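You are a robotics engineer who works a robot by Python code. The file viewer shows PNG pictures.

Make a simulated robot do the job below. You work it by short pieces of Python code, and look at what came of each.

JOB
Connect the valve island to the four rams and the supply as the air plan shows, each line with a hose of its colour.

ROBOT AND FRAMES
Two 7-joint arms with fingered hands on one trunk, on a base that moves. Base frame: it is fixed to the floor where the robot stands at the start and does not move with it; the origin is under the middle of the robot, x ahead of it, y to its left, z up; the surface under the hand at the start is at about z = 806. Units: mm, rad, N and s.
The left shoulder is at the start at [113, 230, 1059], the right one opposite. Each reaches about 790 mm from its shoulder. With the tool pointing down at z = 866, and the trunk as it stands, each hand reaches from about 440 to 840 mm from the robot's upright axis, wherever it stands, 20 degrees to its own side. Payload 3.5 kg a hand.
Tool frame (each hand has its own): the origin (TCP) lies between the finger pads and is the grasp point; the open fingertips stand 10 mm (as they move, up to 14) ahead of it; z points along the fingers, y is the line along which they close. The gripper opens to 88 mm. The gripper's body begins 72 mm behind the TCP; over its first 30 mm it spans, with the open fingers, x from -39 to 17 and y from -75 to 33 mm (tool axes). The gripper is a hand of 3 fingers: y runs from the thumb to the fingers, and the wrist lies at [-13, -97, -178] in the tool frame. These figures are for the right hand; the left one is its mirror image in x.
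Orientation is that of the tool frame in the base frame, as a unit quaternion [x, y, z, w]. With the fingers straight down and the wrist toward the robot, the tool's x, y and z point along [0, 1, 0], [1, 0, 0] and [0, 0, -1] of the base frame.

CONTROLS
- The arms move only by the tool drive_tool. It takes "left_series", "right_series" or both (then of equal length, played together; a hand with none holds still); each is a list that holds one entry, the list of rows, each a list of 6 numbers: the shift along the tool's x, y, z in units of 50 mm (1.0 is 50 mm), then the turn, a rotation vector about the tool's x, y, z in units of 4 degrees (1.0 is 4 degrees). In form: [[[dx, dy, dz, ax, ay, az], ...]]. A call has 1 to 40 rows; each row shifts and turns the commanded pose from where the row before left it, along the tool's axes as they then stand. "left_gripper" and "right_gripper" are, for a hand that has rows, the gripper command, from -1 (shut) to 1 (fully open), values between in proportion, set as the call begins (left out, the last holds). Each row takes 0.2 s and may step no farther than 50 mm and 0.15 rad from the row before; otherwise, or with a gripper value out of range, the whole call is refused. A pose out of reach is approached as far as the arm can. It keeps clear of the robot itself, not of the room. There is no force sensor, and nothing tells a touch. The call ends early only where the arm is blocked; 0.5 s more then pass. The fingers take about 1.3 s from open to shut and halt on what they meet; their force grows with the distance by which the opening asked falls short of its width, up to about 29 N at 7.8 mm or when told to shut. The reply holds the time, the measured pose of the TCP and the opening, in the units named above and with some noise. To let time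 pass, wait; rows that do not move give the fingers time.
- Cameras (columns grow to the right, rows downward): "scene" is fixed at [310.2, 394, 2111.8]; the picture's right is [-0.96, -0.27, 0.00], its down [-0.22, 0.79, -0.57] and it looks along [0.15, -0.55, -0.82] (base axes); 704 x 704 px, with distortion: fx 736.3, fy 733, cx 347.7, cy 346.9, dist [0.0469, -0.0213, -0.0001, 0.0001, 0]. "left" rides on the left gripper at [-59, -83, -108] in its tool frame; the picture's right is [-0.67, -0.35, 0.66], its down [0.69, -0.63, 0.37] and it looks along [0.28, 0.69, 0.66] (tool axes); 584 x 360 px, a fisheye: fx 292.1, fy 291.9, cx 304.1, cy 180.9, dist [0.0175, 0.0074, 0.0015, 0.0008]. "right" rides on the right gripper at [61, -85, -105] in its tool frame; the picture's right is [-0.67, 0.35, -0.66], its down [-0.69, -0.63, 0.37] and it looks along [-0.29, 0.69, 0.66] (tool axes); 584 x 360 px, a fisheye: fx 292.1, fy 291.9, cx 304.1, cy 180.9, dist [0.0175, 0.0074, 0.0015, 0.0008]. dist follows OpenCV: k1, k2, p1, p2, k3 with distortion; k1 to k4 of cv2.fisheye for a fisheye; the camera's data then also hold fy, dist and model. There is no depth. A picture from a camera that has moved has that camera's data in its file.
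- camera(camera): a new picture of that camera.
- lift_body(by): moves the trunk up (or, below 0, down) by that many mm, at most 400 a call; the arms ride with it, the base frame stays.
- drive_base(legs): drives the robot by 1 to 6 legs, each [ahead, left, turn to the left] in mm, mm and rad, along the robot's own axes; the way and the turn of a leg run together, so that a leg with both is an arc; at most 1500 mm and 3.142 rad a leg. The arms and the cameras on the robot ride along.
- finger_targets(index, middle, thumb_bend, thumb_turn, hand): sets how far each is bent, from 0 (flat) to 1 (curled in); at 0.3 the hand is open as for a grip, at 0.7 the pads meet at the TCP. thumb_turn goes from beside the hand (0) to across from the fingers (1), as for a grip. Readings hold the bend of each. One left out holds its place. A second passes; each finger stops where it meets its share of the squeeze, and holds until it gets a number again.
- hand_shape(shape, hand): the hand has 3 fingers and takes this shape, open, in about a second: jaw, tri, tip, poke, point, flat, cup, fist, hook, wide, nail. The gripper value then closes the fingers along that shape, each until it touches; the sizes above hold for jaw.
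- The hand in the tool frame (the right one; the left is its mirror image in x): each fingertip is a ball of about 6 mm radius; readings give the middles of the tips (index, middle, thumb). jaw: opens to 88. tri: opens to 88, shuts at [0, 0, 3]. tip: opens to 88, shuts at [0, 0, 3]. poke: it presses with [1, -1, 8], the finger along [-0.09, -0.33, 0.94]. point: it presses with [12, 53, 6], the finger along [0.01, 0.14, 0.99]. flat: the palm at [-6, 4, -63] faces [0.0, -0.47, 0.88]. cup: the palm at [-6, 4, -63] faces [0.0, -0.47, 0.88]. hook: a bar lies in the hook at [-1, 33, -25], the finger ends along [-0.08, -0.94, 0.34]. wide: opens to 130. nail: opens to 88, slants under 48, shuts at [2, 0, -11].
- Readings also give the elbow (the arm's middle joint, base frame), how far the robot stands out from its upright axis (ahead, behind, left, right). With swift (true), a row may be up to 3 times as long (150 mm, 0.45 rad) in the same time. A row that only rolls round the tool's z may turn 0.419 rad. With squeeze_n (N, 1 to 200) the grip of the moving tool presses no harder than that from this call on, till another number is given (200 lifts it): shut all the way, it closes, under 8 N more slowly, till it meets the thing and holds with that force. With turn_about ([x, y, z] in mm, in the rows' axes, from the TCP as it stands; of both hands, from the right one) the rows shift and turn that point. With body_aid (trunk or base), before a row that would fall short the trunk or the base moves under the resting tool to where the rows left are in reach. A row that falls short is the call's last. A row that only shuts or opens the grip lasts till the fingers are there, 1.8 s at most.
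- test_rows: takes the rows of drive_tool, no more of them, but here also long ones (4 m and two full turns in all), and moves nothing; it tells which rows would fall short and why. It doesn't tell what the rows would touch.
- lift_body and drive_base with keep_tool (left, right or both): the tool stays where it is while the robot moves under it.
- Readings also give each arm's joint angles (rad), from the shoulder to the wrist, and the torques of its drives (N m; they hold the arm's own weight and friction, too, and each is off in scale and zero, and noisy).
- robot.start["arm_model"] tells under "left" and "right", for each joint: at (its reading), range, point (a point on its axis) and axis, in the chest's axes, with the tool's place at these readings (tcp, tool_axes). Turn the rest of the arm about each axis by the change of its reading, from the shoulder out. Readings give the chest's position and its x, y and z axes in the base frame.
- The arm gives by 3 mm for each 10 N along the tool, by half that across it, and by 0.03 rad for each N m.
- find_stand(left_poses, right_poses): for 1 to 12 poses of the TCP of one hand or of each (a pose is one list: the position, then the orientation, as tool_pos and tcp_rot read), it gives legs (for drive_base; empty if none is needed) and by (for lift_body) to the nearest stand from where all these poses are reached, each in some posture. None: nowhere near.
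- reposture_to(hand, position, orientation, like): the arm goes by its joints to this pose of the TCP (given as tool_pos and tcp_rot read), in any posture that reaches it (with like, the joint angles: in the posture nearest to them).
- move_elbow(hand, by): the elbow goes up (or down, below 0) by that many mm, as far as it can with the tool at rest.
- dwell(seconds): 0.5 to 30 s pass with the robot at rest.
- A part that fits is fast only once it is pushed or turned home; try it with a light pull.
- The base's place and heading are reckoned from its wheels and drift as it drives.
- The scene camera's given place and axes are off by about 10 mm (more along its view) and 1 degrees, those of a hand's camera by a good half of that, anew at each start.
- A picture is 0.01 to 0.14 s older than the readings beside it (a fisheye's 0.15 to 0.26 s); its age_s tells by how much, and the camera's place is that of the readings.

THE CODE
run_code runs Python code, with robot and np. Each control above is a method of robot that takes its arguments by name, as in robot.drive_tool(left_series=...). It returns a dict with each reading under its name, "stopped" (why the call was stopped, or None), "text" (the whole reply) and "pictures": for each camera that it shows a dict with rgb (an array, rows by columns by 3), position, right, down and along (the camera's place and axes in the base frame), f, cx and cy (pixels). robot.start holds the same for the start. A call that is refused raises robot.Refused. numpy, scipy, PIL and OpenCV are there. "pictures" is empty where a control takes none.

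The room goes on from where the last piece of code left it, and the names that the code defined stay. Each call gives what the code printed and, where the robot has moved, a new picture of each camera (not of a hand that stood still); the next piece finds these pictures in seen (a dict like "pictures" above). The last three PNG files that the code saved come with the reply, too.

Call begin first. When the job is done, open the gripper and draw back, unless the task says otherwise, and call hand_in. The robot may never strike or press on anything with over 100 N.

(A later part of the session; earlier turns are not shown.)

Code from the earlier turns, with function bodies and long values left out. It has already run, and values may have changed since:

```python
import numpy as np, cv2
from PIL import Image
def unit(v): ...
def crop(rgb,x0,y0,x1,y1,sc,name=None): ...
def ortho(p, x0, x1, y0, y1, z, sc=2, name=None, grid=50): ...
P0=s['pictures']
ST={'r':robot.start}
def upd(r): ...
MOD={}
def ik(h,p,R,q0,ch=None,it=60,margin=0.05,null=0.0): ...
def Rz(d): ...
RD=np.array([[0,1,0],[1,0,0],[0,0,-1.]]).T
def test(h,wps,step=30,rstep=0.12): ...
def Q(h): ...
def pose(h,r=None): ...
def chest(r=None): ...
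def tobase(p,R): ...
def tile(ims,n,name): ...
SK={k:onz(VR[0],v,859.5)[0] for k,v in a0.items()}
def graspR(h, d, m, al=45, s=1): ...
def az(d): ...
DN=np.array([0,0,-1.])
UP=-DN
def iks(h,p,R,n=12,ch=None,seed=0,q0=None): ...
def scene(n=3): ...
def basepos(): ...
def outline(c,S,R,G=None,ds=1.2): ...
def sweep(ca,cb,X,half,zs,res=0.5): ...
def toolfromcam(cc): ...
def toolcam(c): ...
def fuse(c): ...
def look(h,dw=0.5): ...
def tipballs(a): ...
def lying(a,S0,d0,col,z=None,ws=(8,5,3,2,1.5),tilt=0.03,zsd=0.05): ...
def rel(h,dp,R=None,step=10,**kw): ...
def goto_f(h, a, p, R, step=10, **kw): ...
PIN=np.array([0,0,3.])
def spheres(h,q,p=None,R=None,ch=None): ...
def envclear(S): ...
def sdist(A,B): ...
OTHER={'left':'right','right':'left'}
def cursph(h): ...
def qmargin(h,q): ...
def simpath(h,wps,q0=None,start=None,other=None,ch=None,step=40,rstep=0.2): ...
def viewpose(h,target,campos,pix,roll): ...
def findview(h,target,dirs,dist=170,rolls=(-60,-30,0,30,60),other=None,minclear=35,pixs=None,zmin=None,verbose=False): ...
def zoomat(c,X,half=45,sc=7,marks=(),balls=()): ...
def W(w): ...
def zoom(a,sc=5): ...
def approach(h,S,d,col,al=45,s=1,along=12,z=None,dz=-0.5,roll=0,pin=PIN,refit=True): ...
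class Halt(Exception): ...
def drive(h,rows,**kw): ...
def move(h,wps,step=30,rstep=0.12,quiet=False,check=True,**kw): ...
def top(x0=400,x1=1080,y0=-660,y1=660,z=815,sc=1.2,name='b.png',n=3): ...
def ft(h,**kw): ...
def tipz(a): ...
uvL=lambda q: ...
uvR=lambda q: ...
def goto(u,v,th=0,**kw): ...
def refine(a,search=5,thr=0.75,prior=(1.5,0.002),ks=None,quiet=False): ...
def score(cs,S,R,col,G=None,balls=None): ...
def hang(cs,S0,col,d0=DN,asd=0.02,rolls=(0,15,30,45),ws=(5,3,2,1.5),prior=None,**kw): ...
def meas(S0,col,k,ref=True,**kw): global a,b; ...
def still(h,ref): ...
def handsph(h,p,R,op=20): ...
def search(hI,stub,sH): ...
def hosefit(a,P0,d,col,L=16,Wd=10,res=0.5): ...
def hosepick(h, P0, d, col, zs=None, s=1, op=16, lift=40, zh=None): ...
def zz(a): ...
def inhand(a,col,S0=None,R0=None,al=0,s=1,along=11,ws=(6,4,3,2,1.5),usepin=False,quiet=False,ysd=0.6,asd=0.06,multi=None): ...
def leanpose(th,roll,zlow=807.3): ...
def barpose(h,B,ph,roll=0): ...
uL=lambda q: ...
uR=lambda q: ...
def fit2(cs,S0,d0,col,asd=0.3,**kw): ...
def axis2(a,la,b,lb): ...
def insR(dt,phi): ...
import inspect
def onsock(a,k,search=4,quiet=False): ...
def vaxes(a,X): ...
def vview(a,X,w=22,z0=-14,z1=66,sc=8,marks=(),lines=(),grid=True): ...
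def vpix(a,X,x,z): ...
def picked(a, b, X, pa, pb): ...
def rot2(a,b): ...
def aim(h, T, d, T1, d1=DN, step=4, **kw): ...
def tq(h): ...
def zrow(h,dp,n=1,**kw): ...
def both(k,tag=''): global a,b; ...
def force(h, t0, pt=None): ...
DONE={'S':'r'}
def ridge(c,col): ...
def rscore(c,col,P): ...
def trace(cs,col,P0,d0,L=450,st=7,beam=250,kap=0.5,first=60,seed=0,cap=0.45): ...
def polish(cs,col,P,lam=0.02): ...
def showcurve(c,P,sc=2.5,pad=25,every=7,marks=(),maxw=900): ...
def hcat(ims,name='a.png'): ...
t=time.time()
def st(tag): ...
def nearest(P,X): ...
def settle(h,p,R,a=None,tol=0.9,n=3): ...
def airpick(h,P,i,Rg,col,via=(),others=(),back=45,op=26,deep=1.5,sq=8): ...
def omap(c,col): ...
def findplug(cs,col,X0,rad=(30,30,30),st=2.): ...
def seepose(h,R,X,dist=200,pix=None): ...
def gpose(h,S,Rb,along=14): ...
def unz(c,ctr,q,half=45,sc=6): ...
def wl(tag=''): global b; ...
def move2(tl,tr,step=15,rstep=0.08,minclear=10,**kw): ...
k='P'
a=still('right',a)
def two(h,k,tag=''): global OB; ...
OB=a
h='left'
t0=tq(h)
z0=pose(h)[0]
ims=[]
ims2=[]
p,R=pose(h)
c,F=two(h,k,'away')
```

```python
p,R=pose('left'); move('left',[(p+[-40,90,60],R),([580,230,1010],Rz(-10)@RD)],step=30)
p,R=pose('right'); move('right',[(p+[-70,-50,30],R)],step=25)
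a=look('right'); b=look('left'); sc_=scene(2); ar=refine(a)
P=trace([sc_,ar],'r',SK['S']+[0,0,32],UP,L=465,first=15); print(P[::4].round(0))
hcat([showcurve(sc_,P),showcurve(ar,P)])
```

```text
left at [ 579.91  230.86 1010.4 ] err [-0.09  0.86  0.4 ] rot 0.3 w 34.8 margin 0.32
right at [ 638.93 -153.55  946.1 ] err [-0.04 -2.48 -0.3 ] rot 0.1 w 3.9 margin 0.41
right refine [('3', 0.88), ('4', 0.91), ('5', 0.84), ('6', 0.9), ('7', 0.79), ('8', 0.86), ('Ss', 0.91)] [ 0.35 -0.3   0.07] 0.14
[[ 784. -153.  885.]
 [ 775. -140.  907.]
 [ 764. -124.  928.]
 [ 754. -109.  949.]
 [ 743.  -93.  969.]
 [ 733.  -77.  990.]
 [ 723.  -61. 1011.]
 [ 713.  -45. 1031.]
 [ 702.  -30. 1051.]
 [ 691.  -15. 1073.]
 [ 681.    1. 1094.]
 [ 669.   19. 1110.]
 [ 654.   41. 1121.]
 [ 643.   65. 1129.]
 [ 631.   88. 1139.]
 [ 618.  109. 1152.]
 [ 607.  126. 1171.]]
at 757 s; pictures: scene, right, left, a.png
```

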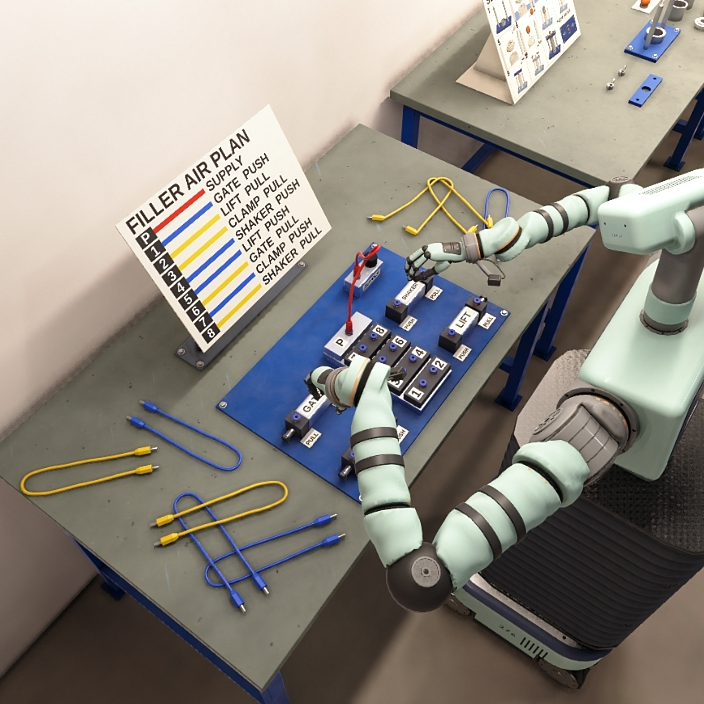

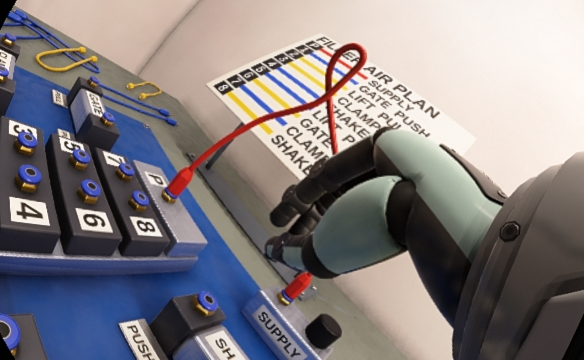

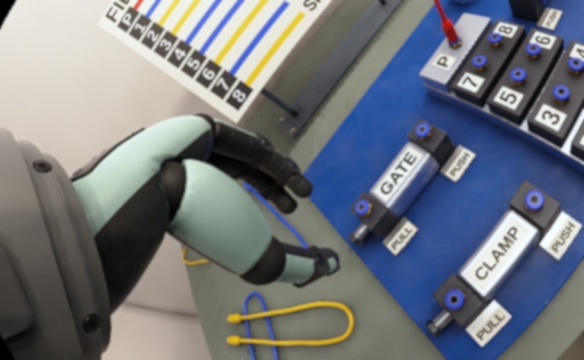

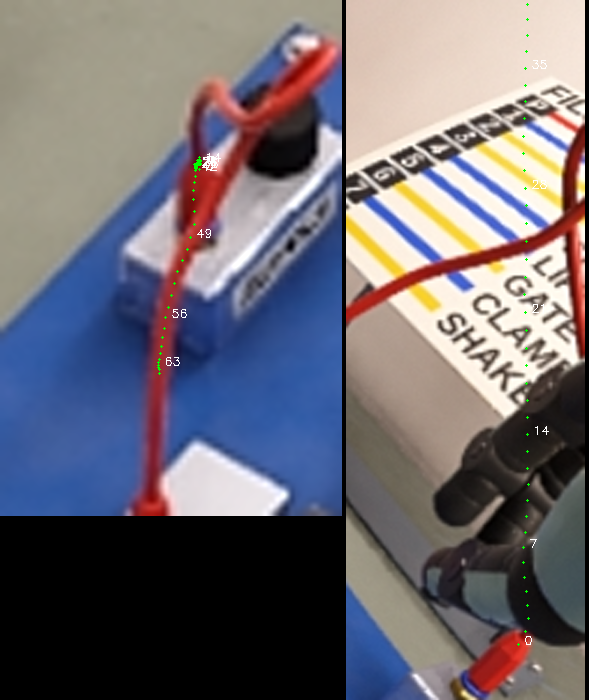

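```python
Rv=Rz(0)@RD
pv=seepose('right',Rv,[790,-540,804],190,pix=(190,150)); print(pv)
move('right',[([620,-300,980],None),(pv+[0,0,30],Rv),(pv,Rv)],step=35,grip=W(24))
a=look('right'); 
im=ortho(a,720,880,-620,-460,806,5,None,50)
Image.fromarray(im).save('a.png')
top(580,920,-650,-320,806,2.6)
```

```text
[ 767.07 -609.42  841.29]
right at [ 763.18 -607.88  840.3 ] err [-3.89  1.54 -0.99] rot 0.5 w 22.7 margin 0.08
at 762 s; pictures: scene, right, a.png, b.png
```

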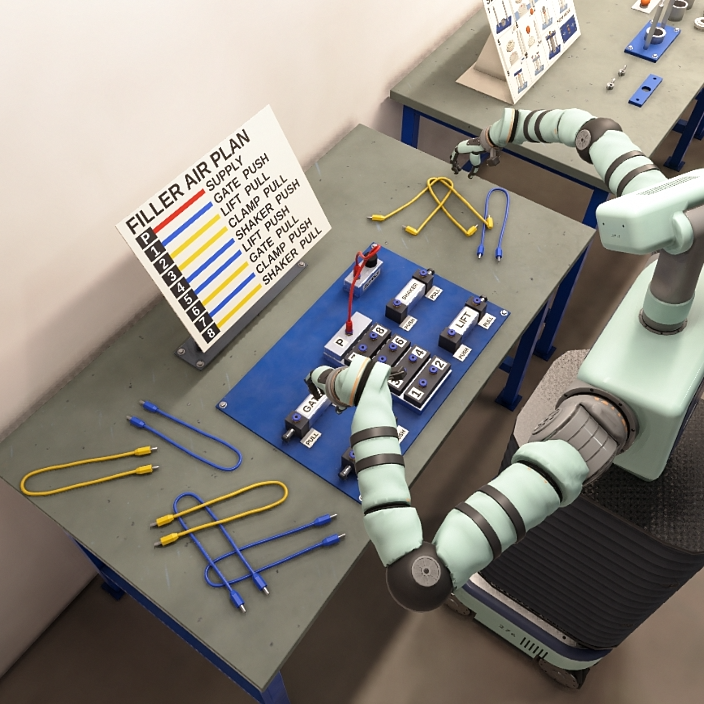

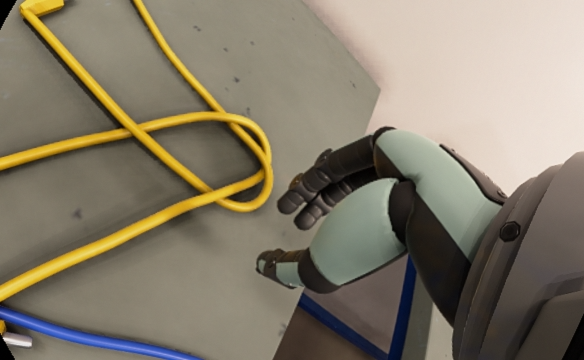

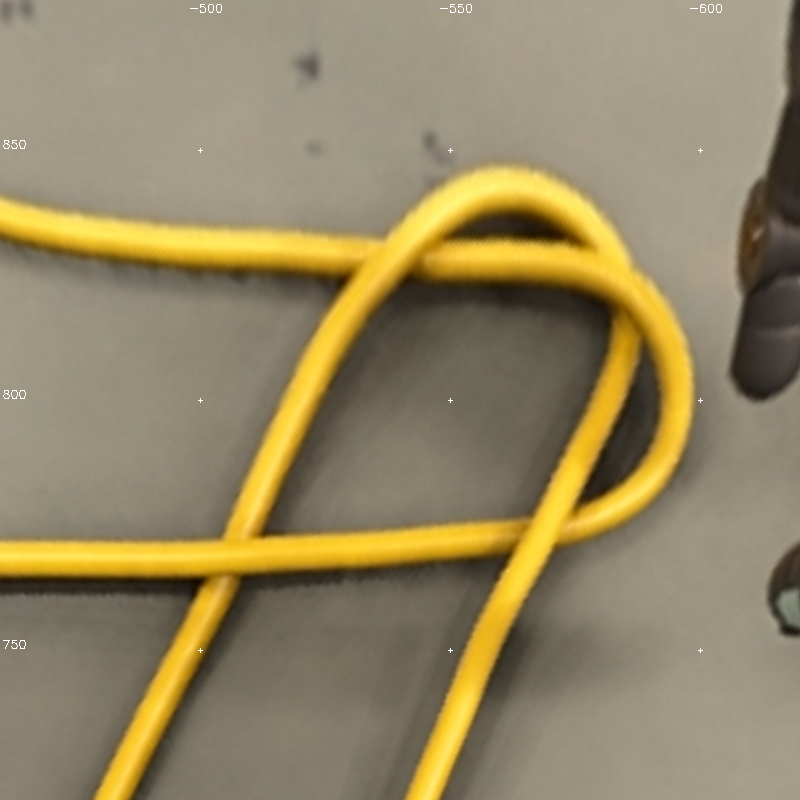

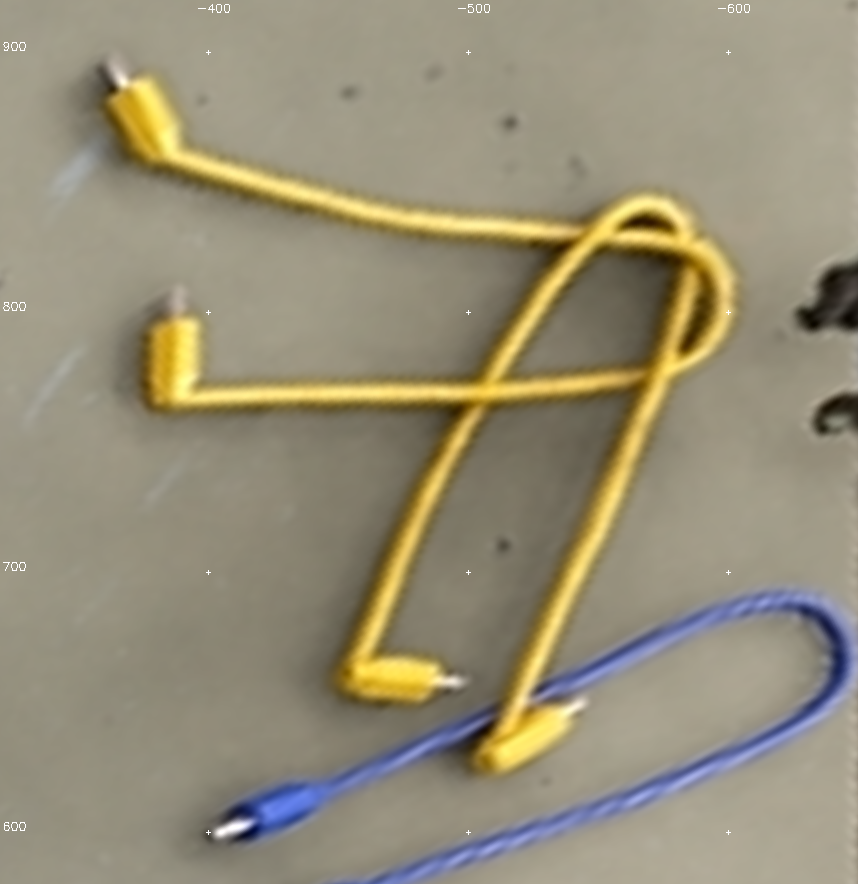

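```python
a_y0=a
move('right',[([740,-580,900],None),([640,-400,950],RD)],step=35)
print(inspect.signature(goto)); goto(124,-290,0); print(basepos())
p,R=pose('left'); b=look('left'); br=refine(b,search=7)
print(p,pose('right')[0])
```

```text
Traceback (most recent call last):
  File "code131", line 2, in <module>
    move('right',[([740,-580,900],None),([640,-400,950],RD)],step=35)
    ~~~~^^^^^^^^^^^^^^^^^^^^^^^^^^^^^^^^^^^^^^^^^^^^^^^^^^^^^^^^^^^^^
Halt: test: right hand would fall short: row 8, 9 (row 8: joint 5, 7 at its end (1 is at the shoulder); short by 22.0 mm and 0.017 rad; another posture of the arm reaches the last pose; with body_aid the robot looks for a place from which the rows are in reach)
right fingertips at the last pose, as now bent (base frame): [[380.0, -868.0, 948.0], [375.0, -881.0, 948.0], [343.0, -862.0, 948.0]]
at 762 s; pictures: scene
```

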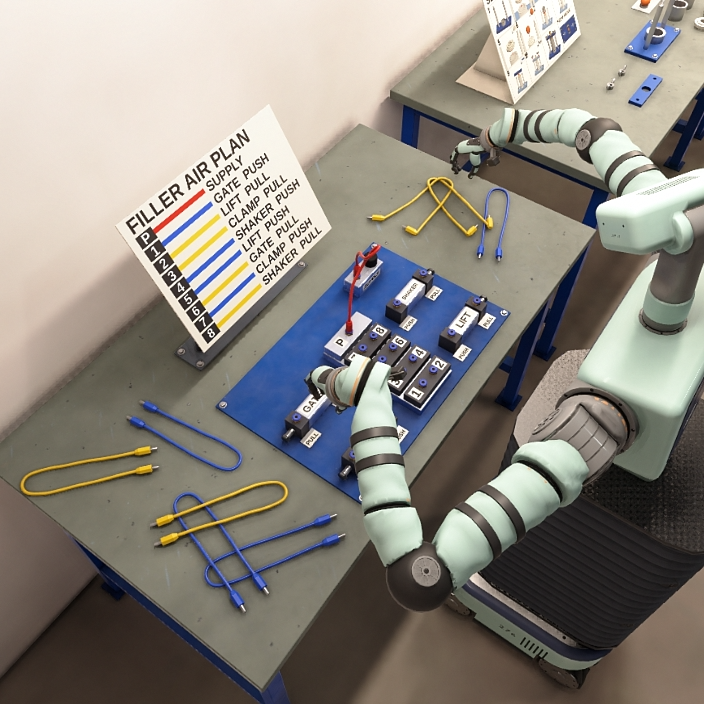

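```python
print(Q('right'),'\n',MOD['right']['rng'].T,'\n',Q('left'),'\n',MOD['left']['rng'].T)
move('right',[([750,-590,930],None)],step=25)
print(Q('right'))
for o in sorted(iks('right',np.array([680,-450,980.]),RD,n=30),key=lambda o:-o[0])[:12]: print(round(o[0],2),o[1],o[2])
```

```text
[ 1.57  1.02 -2.48  0.71  0.07  0.53  2.12] 
 [[-1.15 -0.4  -2.57  0.03 -2.86 -2.86 -3.  ]
 [ 2.97  2.57  2.57  2.51  2.86  2.86  3.  ]] 
 [ 0.53  1.5  -0.17  2.2   1.68 -1.46  1.08] 
 [[-1.15 -0.4  -2.57  0.03 -2.86 -2.86 -3.  ]
 [ 2.97  2.57  2.57  2.51  2.86  2.86  3.  ]]
right at [ 751.63 -589.65  930.2 ] err [1.63 0.35 0.2 ] rot 0.0 w 22.7 margin 0.08
[ 1.86  1.2  -2.48  1.04 -0.42  0.47  2.51]
0.76 [ 0.69  0.92 -0.05  1.75  1.42 -1.87  0.96] [ 347.32 -542.89 1014.51]
0.76 [ 0.69  0.78  0.08  1.75  1.37 -2.02  0.92] [ 357.57 -514.96  987.63]
0.76 [ 0.7   0.98 -0.1   1.75  1.43 -1.81  0.97] [ 343.97 -551.88 1025.82]
0.73 [ 1.58  1.53 -1.57  1.79  1.55 -0.92  1.03] [ 331.46 -583.   1227.04]
0.73 [ 1.79  1.52 -1.84  1.78  1.55 -0.82  1.03] [ 334.76 -574.97 1248.97]
0.48 [ 0.81  0.33  0.46  1.76  1.12 -2.38  0.71] [ 397.46 -402.89  946.81]
0.48 [ 1.83  1.52 -1.89  1.78 -2.01  0.8  -2.52] [ 335.53 -573.09 1253.3 ]
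0.38 [ 1.5   1.53 -1.46  1.79 -2.1   0.96 -2.62] [ 330.47 -585.43 1218.72]
0.37 [ 1.45  1.53 -1.4   1.79 -2.12  0.98 -2.64] [ 329.92 -586.8  1213.4 ]
0.3 [ 1.97 -0.1   2.07  1.78 -0.56 -1.51 -0.98] [ 471.67 -200.84 1197.93]
0.3 [ 1.2  -0.1   1.07  1.78  1.89  2.27  1.49] [ 447.14 -261.22 1004.52]
0.29 [ 1.22  1.49 -1.09  1.78 -2.2   1.1  -2.72] [ 327.92 -591.98 1185.4 ]
at 763 s; pictures: scene, right
```

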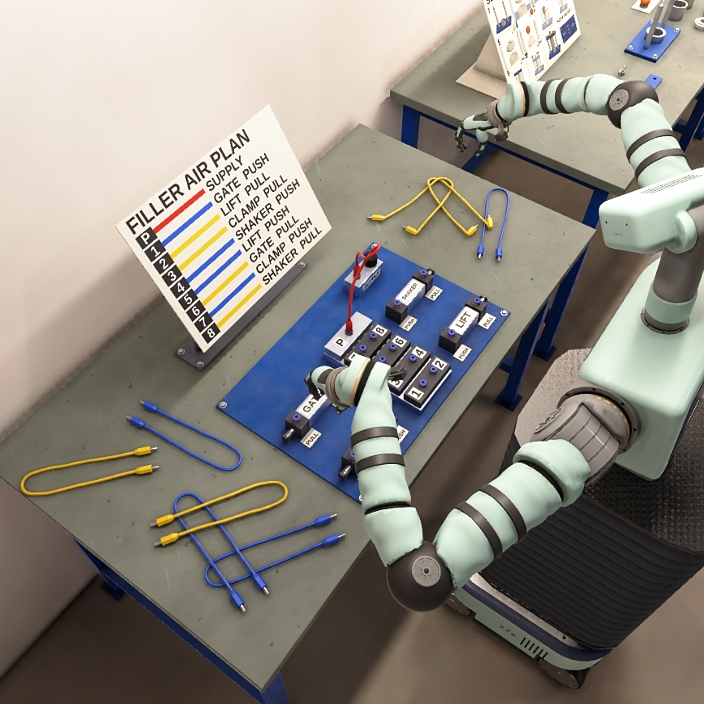

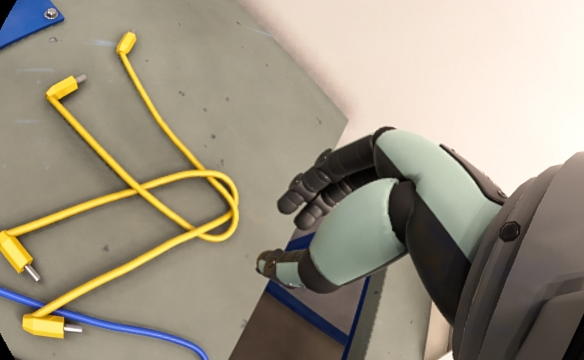

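```python
src='''
QSTD=np.array([1.2,1.3,-1.05,1.75,1.5,-1.15,1.0])
def repost(h,p,R,like=None):
    p=np.asarray(p,float); q,e,er=ik(h,p,R,QSTD if like is None else like,it=60,null=0.2)
    if e>2: raise Halt('no ik')
    q0=Q(h); O=cursph(OTHER[h]); ce=co=1e9
    for t in np.linspace(0,1,15):
        S=spheres(h,q0+(q-q0)*t); ce=min(ce,envclear(S).min()); co=min(co,sdist(S,O))
    if ce<15 or co<20: raise Halt('repost clearance %.0f %.0f'%(ce,co))
    P,O_=tobase(p,R); r=upd(robot.reposture_to(hand=h,position=P,orientation=O_,like=list(map(float,q))))
    print('repost',h,r['stopped'],pose(h)[0],Q(h),'clear %.0f %.0f'%(ce,co))
'''
open('lib23.py','w').write(src); exec(src)
a_y1=look('right')
repost('right',[680,-450,990],RD)
goto(124,-290,0); print(basepos())
b=look('left'); br=refine(b,search=7)
print(pose('left')[0],pose('right')[0])
```

```text
repost right None [ 679.82 -450.96  989.7 ] [ 1.16  1.5  -0.97  1.8   1.58 -1.19  1.04] clear 117 369
base (array([ 119.25, -296.24]), np.float64(-0.19877692523292534)) None
(array([ 119.25, -296.24]), np.float64(-0.19877692523292534))
left refine [('1', 0.92), ('2', 0.9), ('3', 0.93), ('4', 0.93), ('5', 0.92), ('6', 0.93), ('7', 0.91), ('8', 0.91), ('Ss', 0.88), ('Sl', 0.79), ('Ls', 0.92)] [ 1.7   0.35 -1.1 ] 0.11
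[ 578.65   23.42 1010.6 ] [ 677.78 -655.16  988.9 ]
at 769 s; pictures: scene, right, left
```

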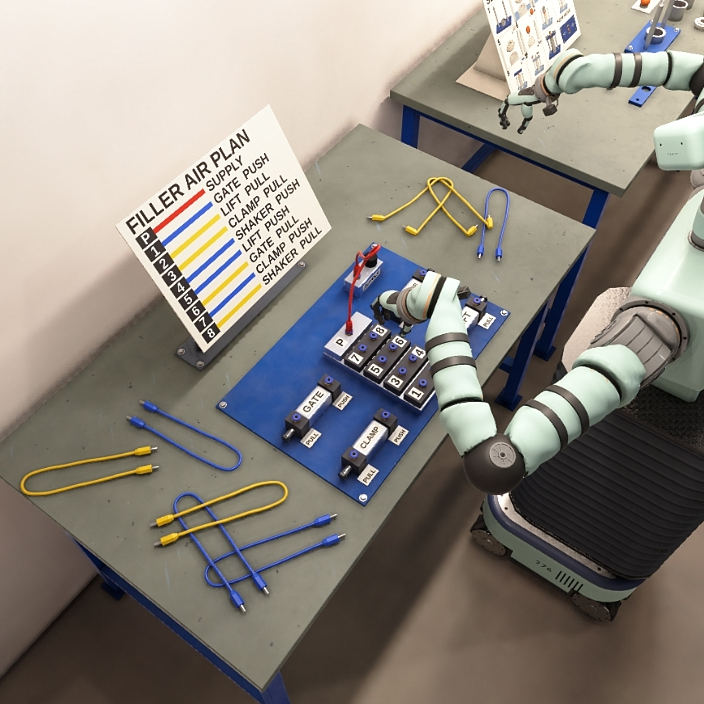

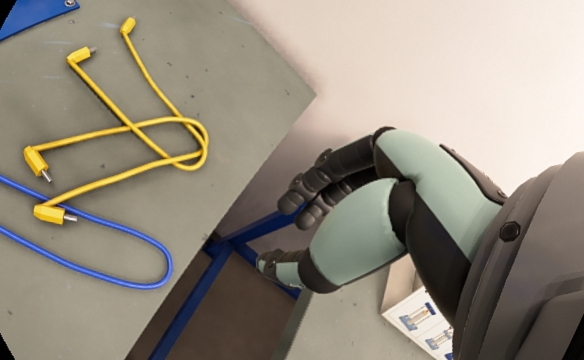

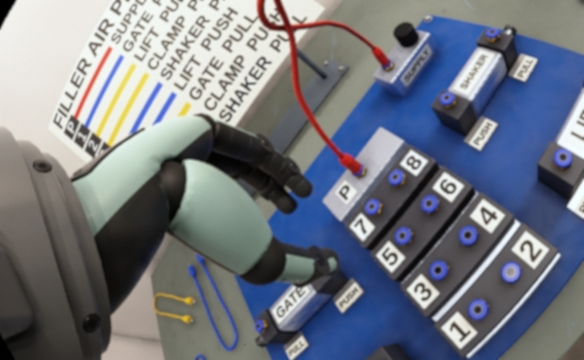

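```python
Hd=az(155); Rg=graspR('right',Hd,DN,0,1)
move('right',[([770,-540,930],Rg),([812,-545,860],Rg)],step=30,grip=W(16),squeeze_n=200)
a=look('right'); 
P0=np.array([[768,-505,805],[803,-523,808],[828,-540,811]],float)
t=np.linspace(0,2,11); Pi=np.array([np.interp(t,[0,1,2],P0[:,j]) for j in range(3)]).T
P=polish([a,a_y0,a_y1],'y',Pi); P=polish([a,a_y0,a_y1],'y',P); print(P)
print(polish([a_y0,a_y1],'y',P)[5],polish([a,a_y1],'y',P)[5],polish([a,a_y0],'y',P)[5])
hcat([showcurve(c,P,pad=50,every=5,maxw=600) for c in [a,a_y0,a_y1]])
```

```text
Traceback (most recent call last):
  File "code134", line 2, in <module>
    move('right',[([770,-540,930],Rg),([812,-545,860],Rg)],step=30,grip=W(16),squeeze_n=200)
    ~~~~^^^^^^^^^^^^^^^^^^^^^^^^^^^^^^^^^^^^^^^^^^^^^^^^^^^^^^^^^^^^^^^^^^^^^^^^^^^^^^^^^^^^
Halt: test: right hand would fall short: row 13 (row 13: the arm is stretched; short by 26.0 mm and 0.0 rad; the last pose is in reach with the trunk moved by -150.0 mm; with body_aid the robot looks for a place from which the rows are in reach)
right fingertips at the last pose, as now bent (base frame): [[479.0, -1046.0, 858.0], [489.0, -1056.0, 858.0], [457.0, -1077.0, 858.0]]
at 769 s; pictures: scene
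```

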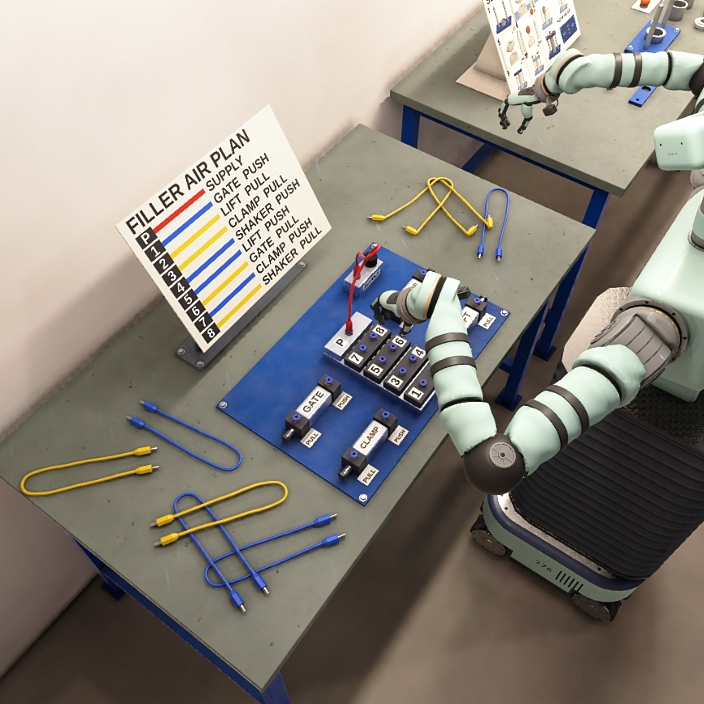

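```python
r=upd(robot.lift_body(by=-90,keep_tool='both')); print(r['stopped'],chest()[0],chest()[1][:,0],pose('left')[0],pose('right')[0],Q('left'),Q('right'))
print(test('right',[([770,-540,930],Rg),([812,-545,860],Rg),([803,-523,811],Rg)]))
print(simpath('right',[([770,-540,930],Rg),([812,-545,860],Rg),([803,-523,811],Rg)]))
```

```text
None [ 174.6  -292.81 1050.3 ] [ 0.96 -0.   -0.27] [ 579.06   25.18 1010.7 ] [ 677.2  -654.74  990.8 ] [ 0.47  1.74  0.28  2.19  2.06 -1.57  1.11] [ 1.41  1.7  -0.86  1.89  1.87 -1.41  1.06]
every row is in reach
right fingertips at the last pose, as now bent (base frame): [[478.0, -1023.0, 807.0], [488.0, -1033.0, 807.0], [457.0, -1054.0, 807.0]]
{'err': 0.0, 'margin': 0.6, 'env': 17.0, 'other': 371.4, 'q': array([ 1.29,  0.75, -0.54,  0.91,  1.97, -1.57, -0.47])}
at 771 s; pictures: scene
```

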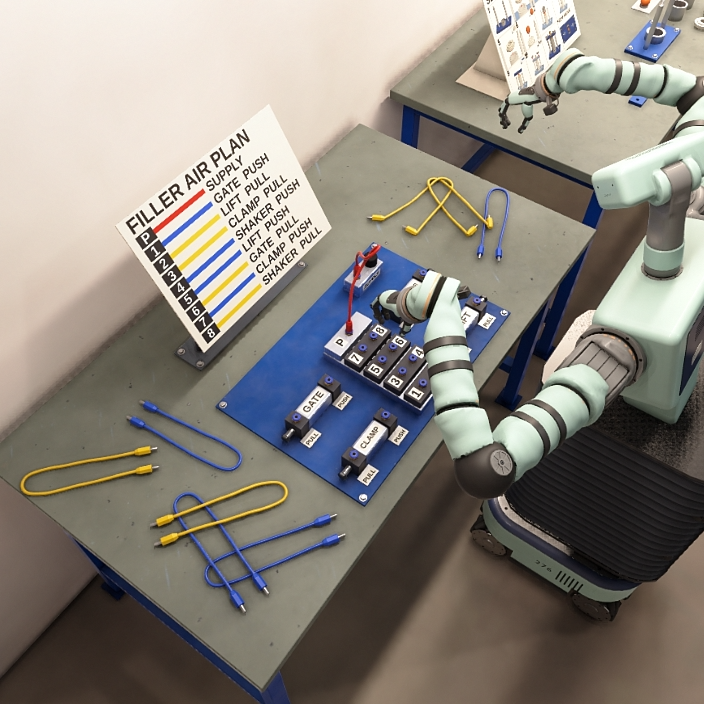

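```python
move('right',[([770,-540,930],Rg),([822,-535,855],Rg)],step=30,grip=W(16),squeeze_n=200)
a=look('right'); 
P0=np.array([[768,-505,805],[803,-523,808],[828,-540,811]],float)
t=np.linspace(0,2,11); Pi=np.array([np.interp(t,[0,1,2],P0[:,j]) for j in range(3)]).T
P=polish([a,a_y0,a_y1],'y',Pi); P=polish([a,a_y0,a_y1],'y',P); print(P)
print(polish([a_y0,a_y1],'y',P)[5],polish([a,a_y1],'y',P)[5],polish([a,a_y0],'y',P)[5])
hcat([showcurve(c,P,pad=50,every=5,maxw=600) for c in [a,a_y0,a_y1]])
```

```text
right at [ 821.18 -535.54  854.1 ] err [-0.82 -0.54 -0.9 ] rot 0.4 w 14.2 margin 0.68
[[ 767.02 -506.9   807.08]
 [ 774.36 -509.75  807.56]
 [ 781.54 -512.99  807.73]
 [ 788.63 -516.37  807.94]
 [ 795.75 -519.78  808.19]
 [ 802.83 -523.25  808.32]
 [ 808.17 -526.14  808.38]
 [ 813.29 -529.46  808.62]
 [ 817.99 -533.23  809.44]
 [ 821.76 -537.52  810.56]
 [ 824.06 -542.96  810.55]]
[ 802.94 -523.03  808.44] [ 802.78 -523.34  808.27] [ 802.65 -523.57  808.85]
at 776 s; pictures: scene, right, a.png
```

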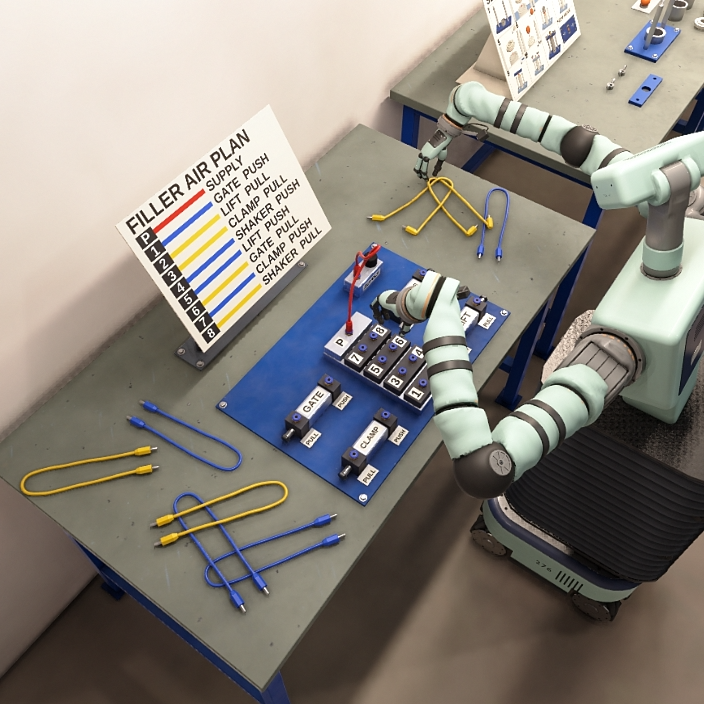

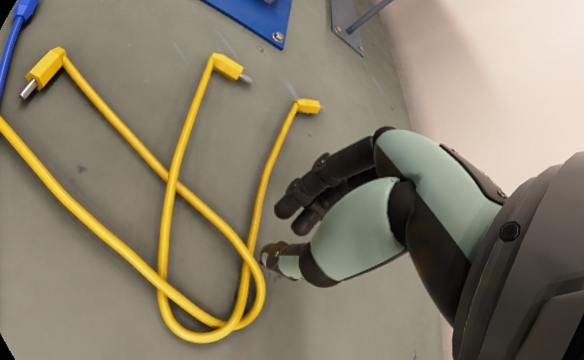

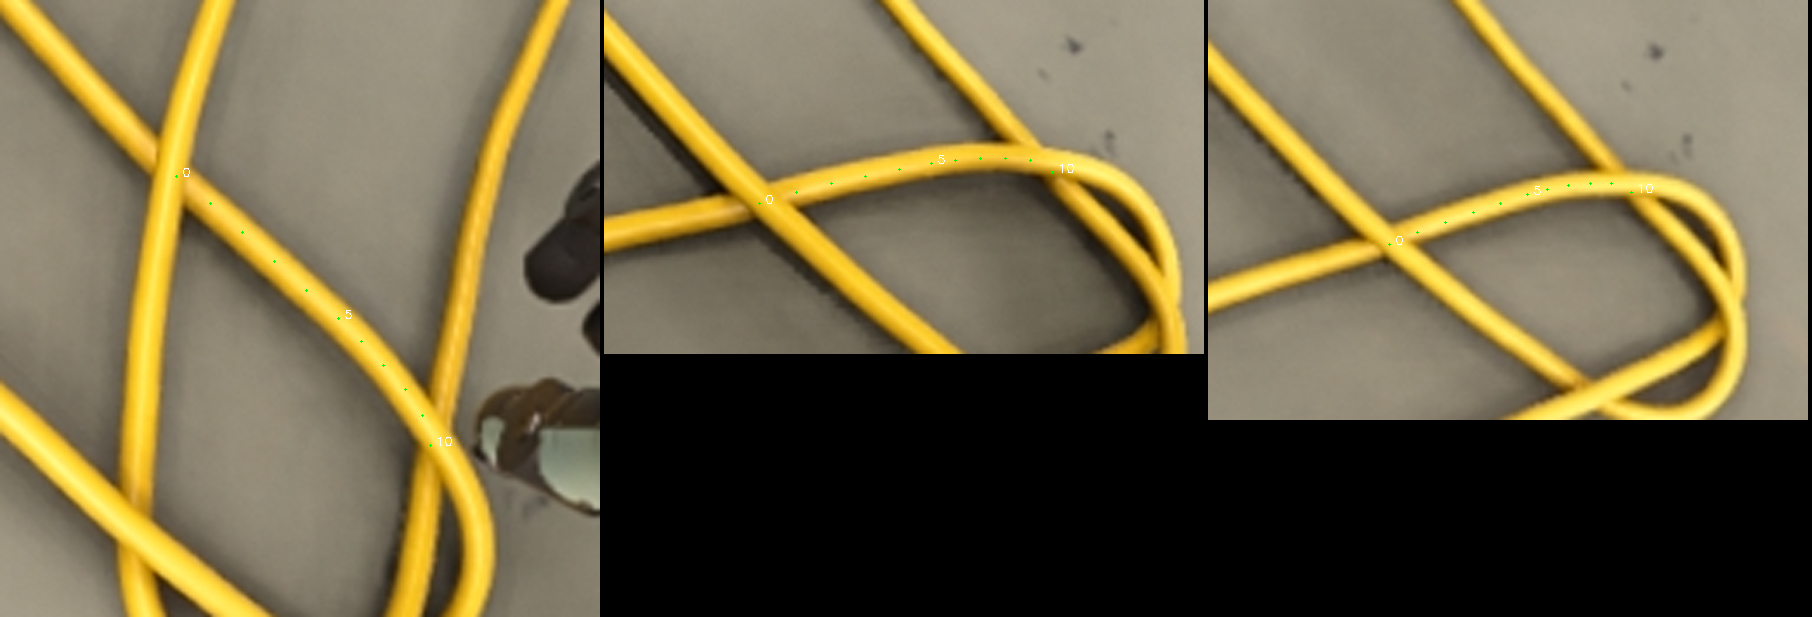

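```python
src='''
def tablepinch(h,X,Rg,zt=807.2,sq=8,a=None):
    pg=np.r_[X[:2],zt]-Rg@PIN; a=a or look(h); off=pose(h)[0]-a['fp']
    move(h,[(pg+off+[0,0,30],Rg),(pg+off+[0,0,12],Rg)],step=15,quiet=True); a=look(h)
    a=settle(h,pg+[0,0,3.5],Rg,a,tol=1.0,n=2); t0=tq(h)
    zrow(h,pg-a['fp'],2); a=look(h); F=force(h,t0); print('down',a['fp']-pg,'F',F,'tipz',tipz(a))
    if F[2]<0.8 and a['fp'][2]-pg[2]>-0.8:
        zrow(h,[0,0,-1.2],1); a=look(h); F=force(h,t0); print('down',a['fp']-pg,'F',F)
    i1=zoom(a,4); drive(h,[[0]*6],grip=-1,squeeze_n=sq); a=look(h); print('tips',a['tips'].ravel())
    return a,[i1,zoom(a,4)]
'''
open('lib24.py','w').write(src); exec(src)
X=0.5*(P[4]+P[5]); Hd=unit(P[3]-P[6]); Hd[2]=0; Rg=graspR('right',Hd,DN,0,1)
a,ims=tablepinch('right',X,Rg,a=a)
rel('right',[10,-3,25],step=6,quiet=True); a=look('right'); print(a['tips'].ravel()); ims.append(zoom(a,4)); hcat(ims)
```

```text
down [1.31 0.36 0.43] F [0.01 0.05 1.06] tipz [806.92 807.45 807.42]
tips [ 7.9  5.6  4.7 -5.7  4.9  4.6 -0.4 -8.8  4.4]
[ 7.9  5.6  4.7 -6.2  5.7  5.3  1.3 -8.   3.8]
at 784 s; pictures: scene, right, a.png
```

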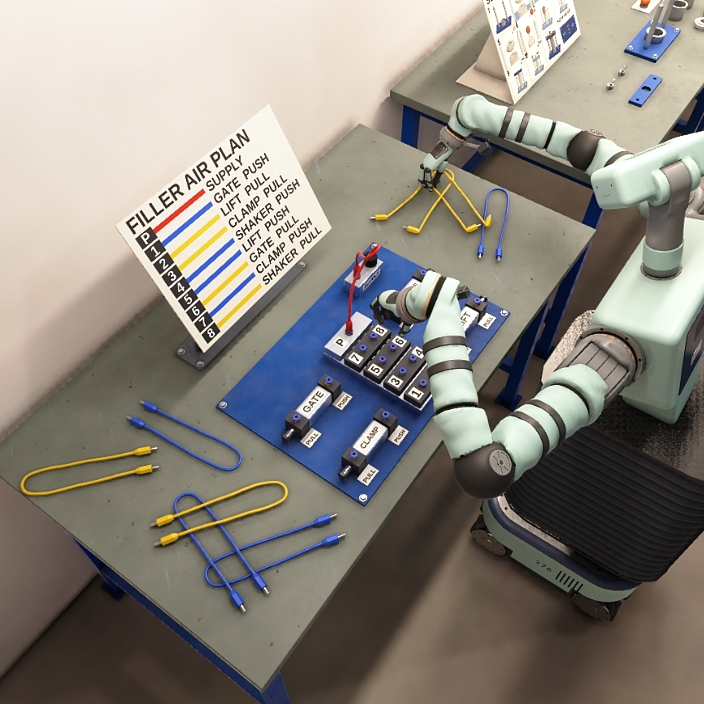

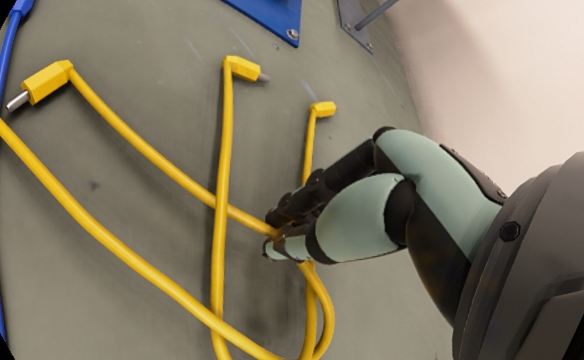

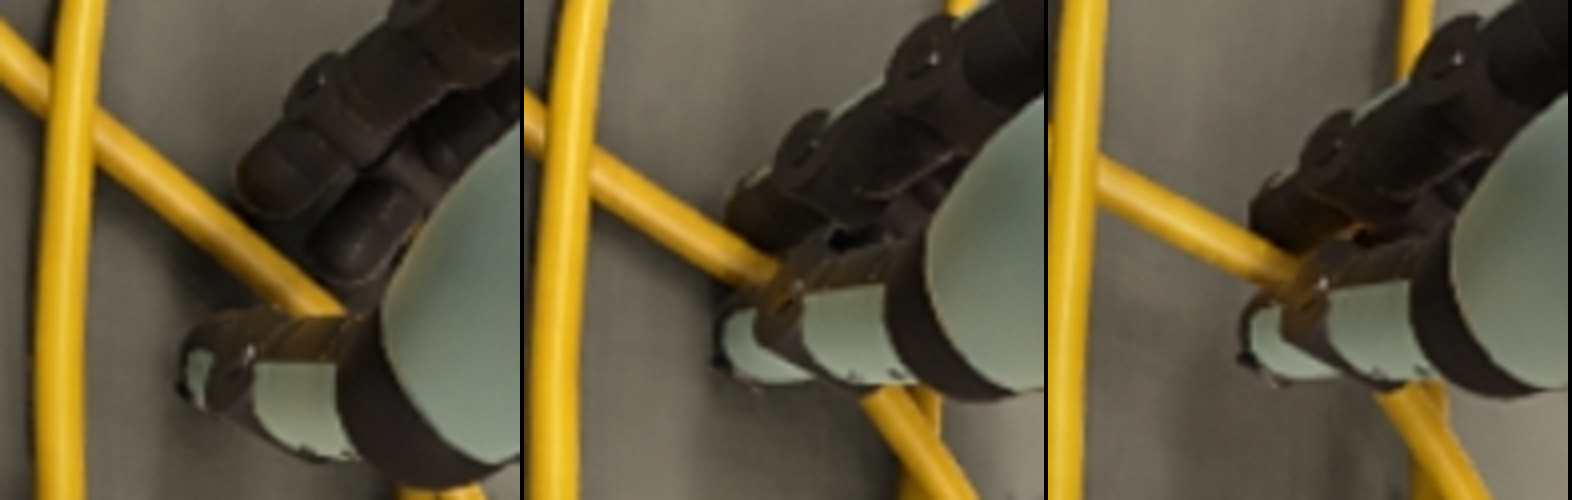

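```python
p,R=pose('right'); move('right',[(p+[18,5,110],R)],step=8)
a=look('right',1.0); print(a['tips'].ravel()); sc_=scene(1)
Image.fromarray(crop(sc_['rgb'],350,110,540,280,5)).save('a.png')
```

```text
right at [ 829.   -519.53  946.2 ] err [ 2.66 -0.02  2.  ] rot 0.1 w 0.0 margin 0.64
[ 7.9  5.6  4.7 -6.2  5.7  5.3  1.3 -8.   3.8]
at 788 s; pictures: scene, right, a.png
```

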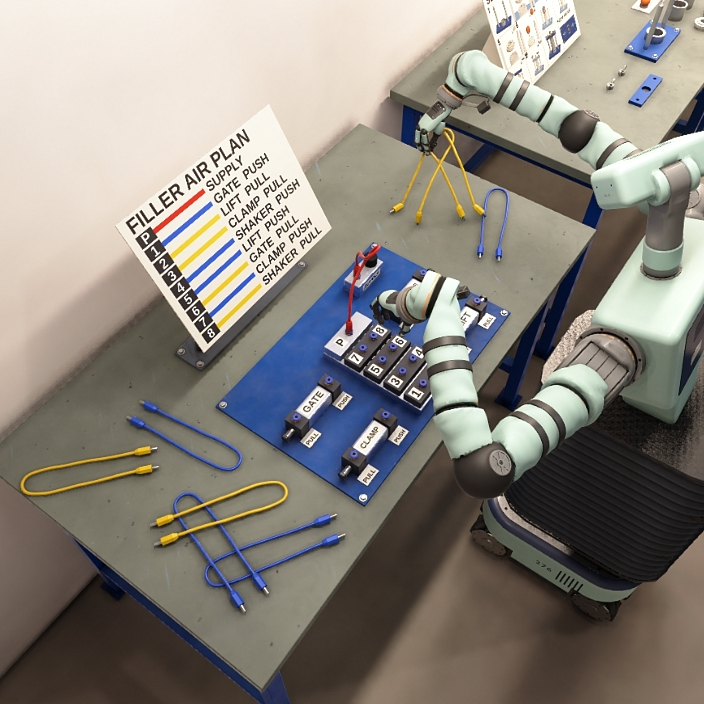

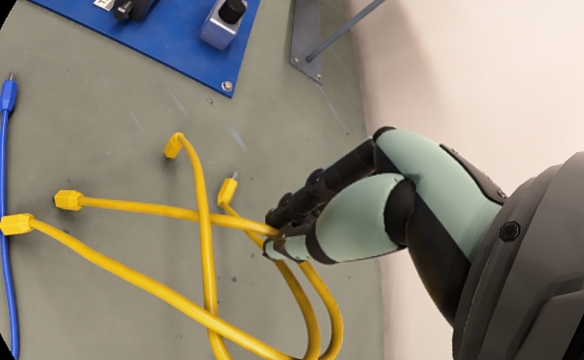

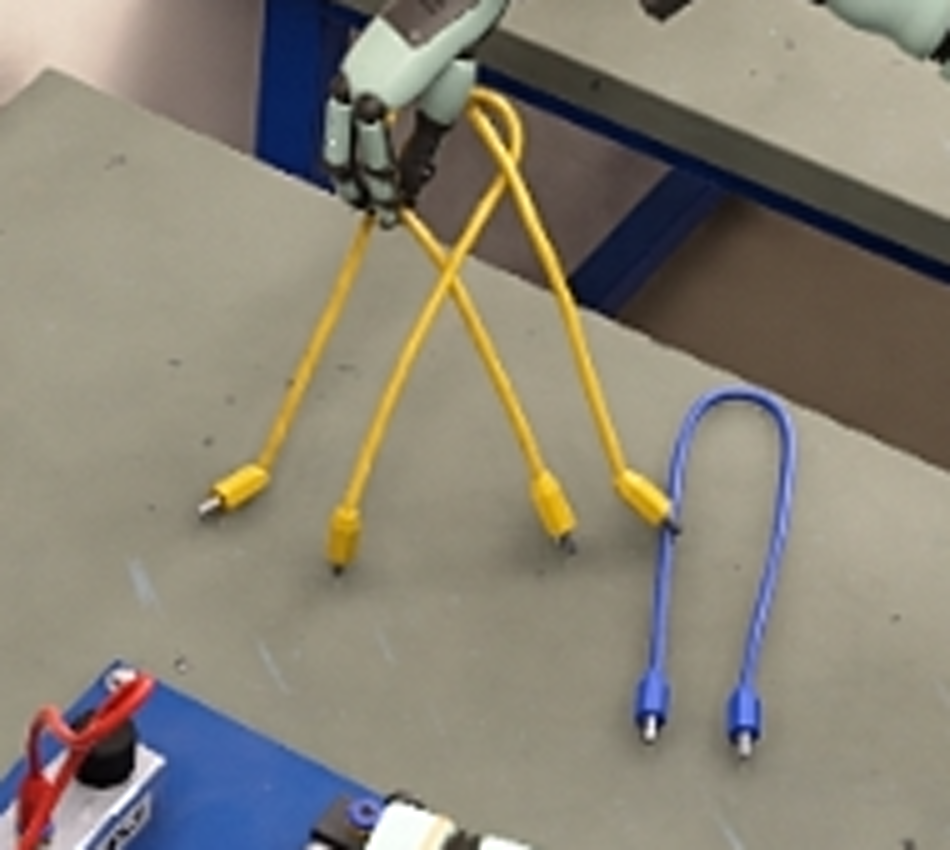

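```python
p,R=pose('right'); Rt=graspR('right',az(155),DN,-40,1)
move('right',[([795,-485,975],graspR('right',az(155),DN,-20,1)),([770,-460,1010],Rt)],step=8,rstep=0.05)
a=look('right',1.5); print(a['tips'].ravel()); sc_=scene(1)
Image.fromarray(crop(sc_['rgb'],350,110,540,280,5)).save('a.png')
```

```text
right at [ 769.19 -458.18 1008.9 ] err [-0.81  1.82 -1.1 ] rot 0.2 w 0.0 margin 0.71
[ 7.9  5.6  4.7 -6.2  5.7  5.3  1.3 -8.   3.8]
at 795 s; pictures: scene, right, a.png
```

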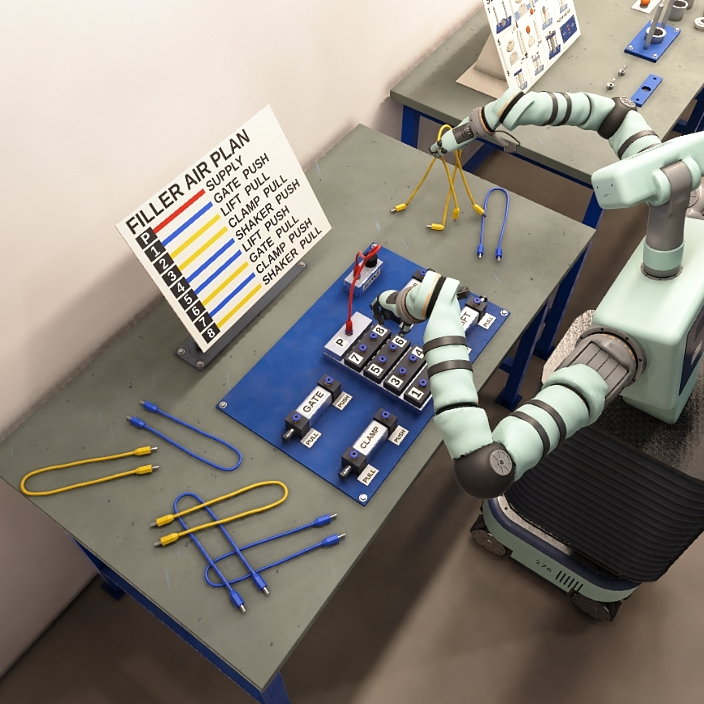

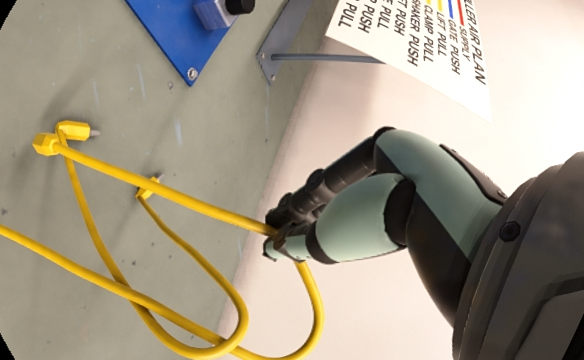

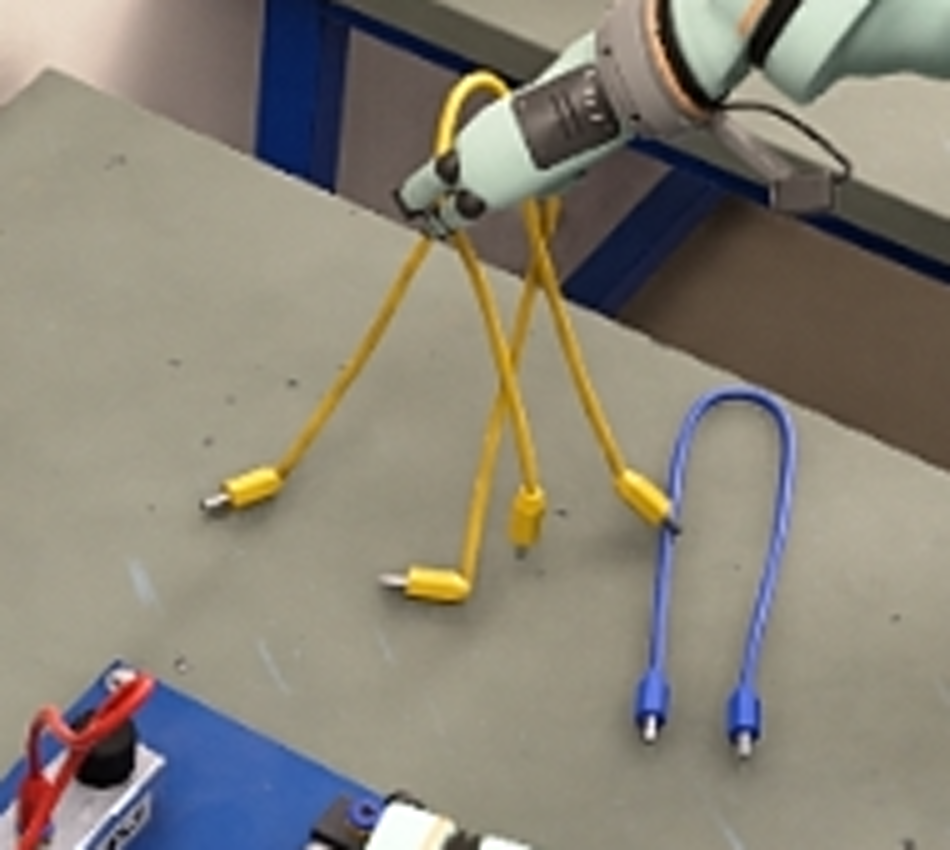

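```python
p,R=pose('right')
move('right',[([785,-530,1030],R),([790,-555,1085],R)],step=7,rstep=0.05)
a=look('right',1.5); print(a['tips'].ravel()); sc_=scene(1)
Image.fromarray(crop(sc_['rgb'],360,80,550,270,4.5)).save('a.png')
```

```text
right at [ 789.99 -558.18 1085.7 ] err [-0.01 -3.18  0.7 ] rot 0.4 w 0.0 margin 0.95
[ 7.9  5.6  4.7 -6.2  5.7  5.3  1.3 -8.   3.8]
at 802 s; pictures: scene, right, a.png
```

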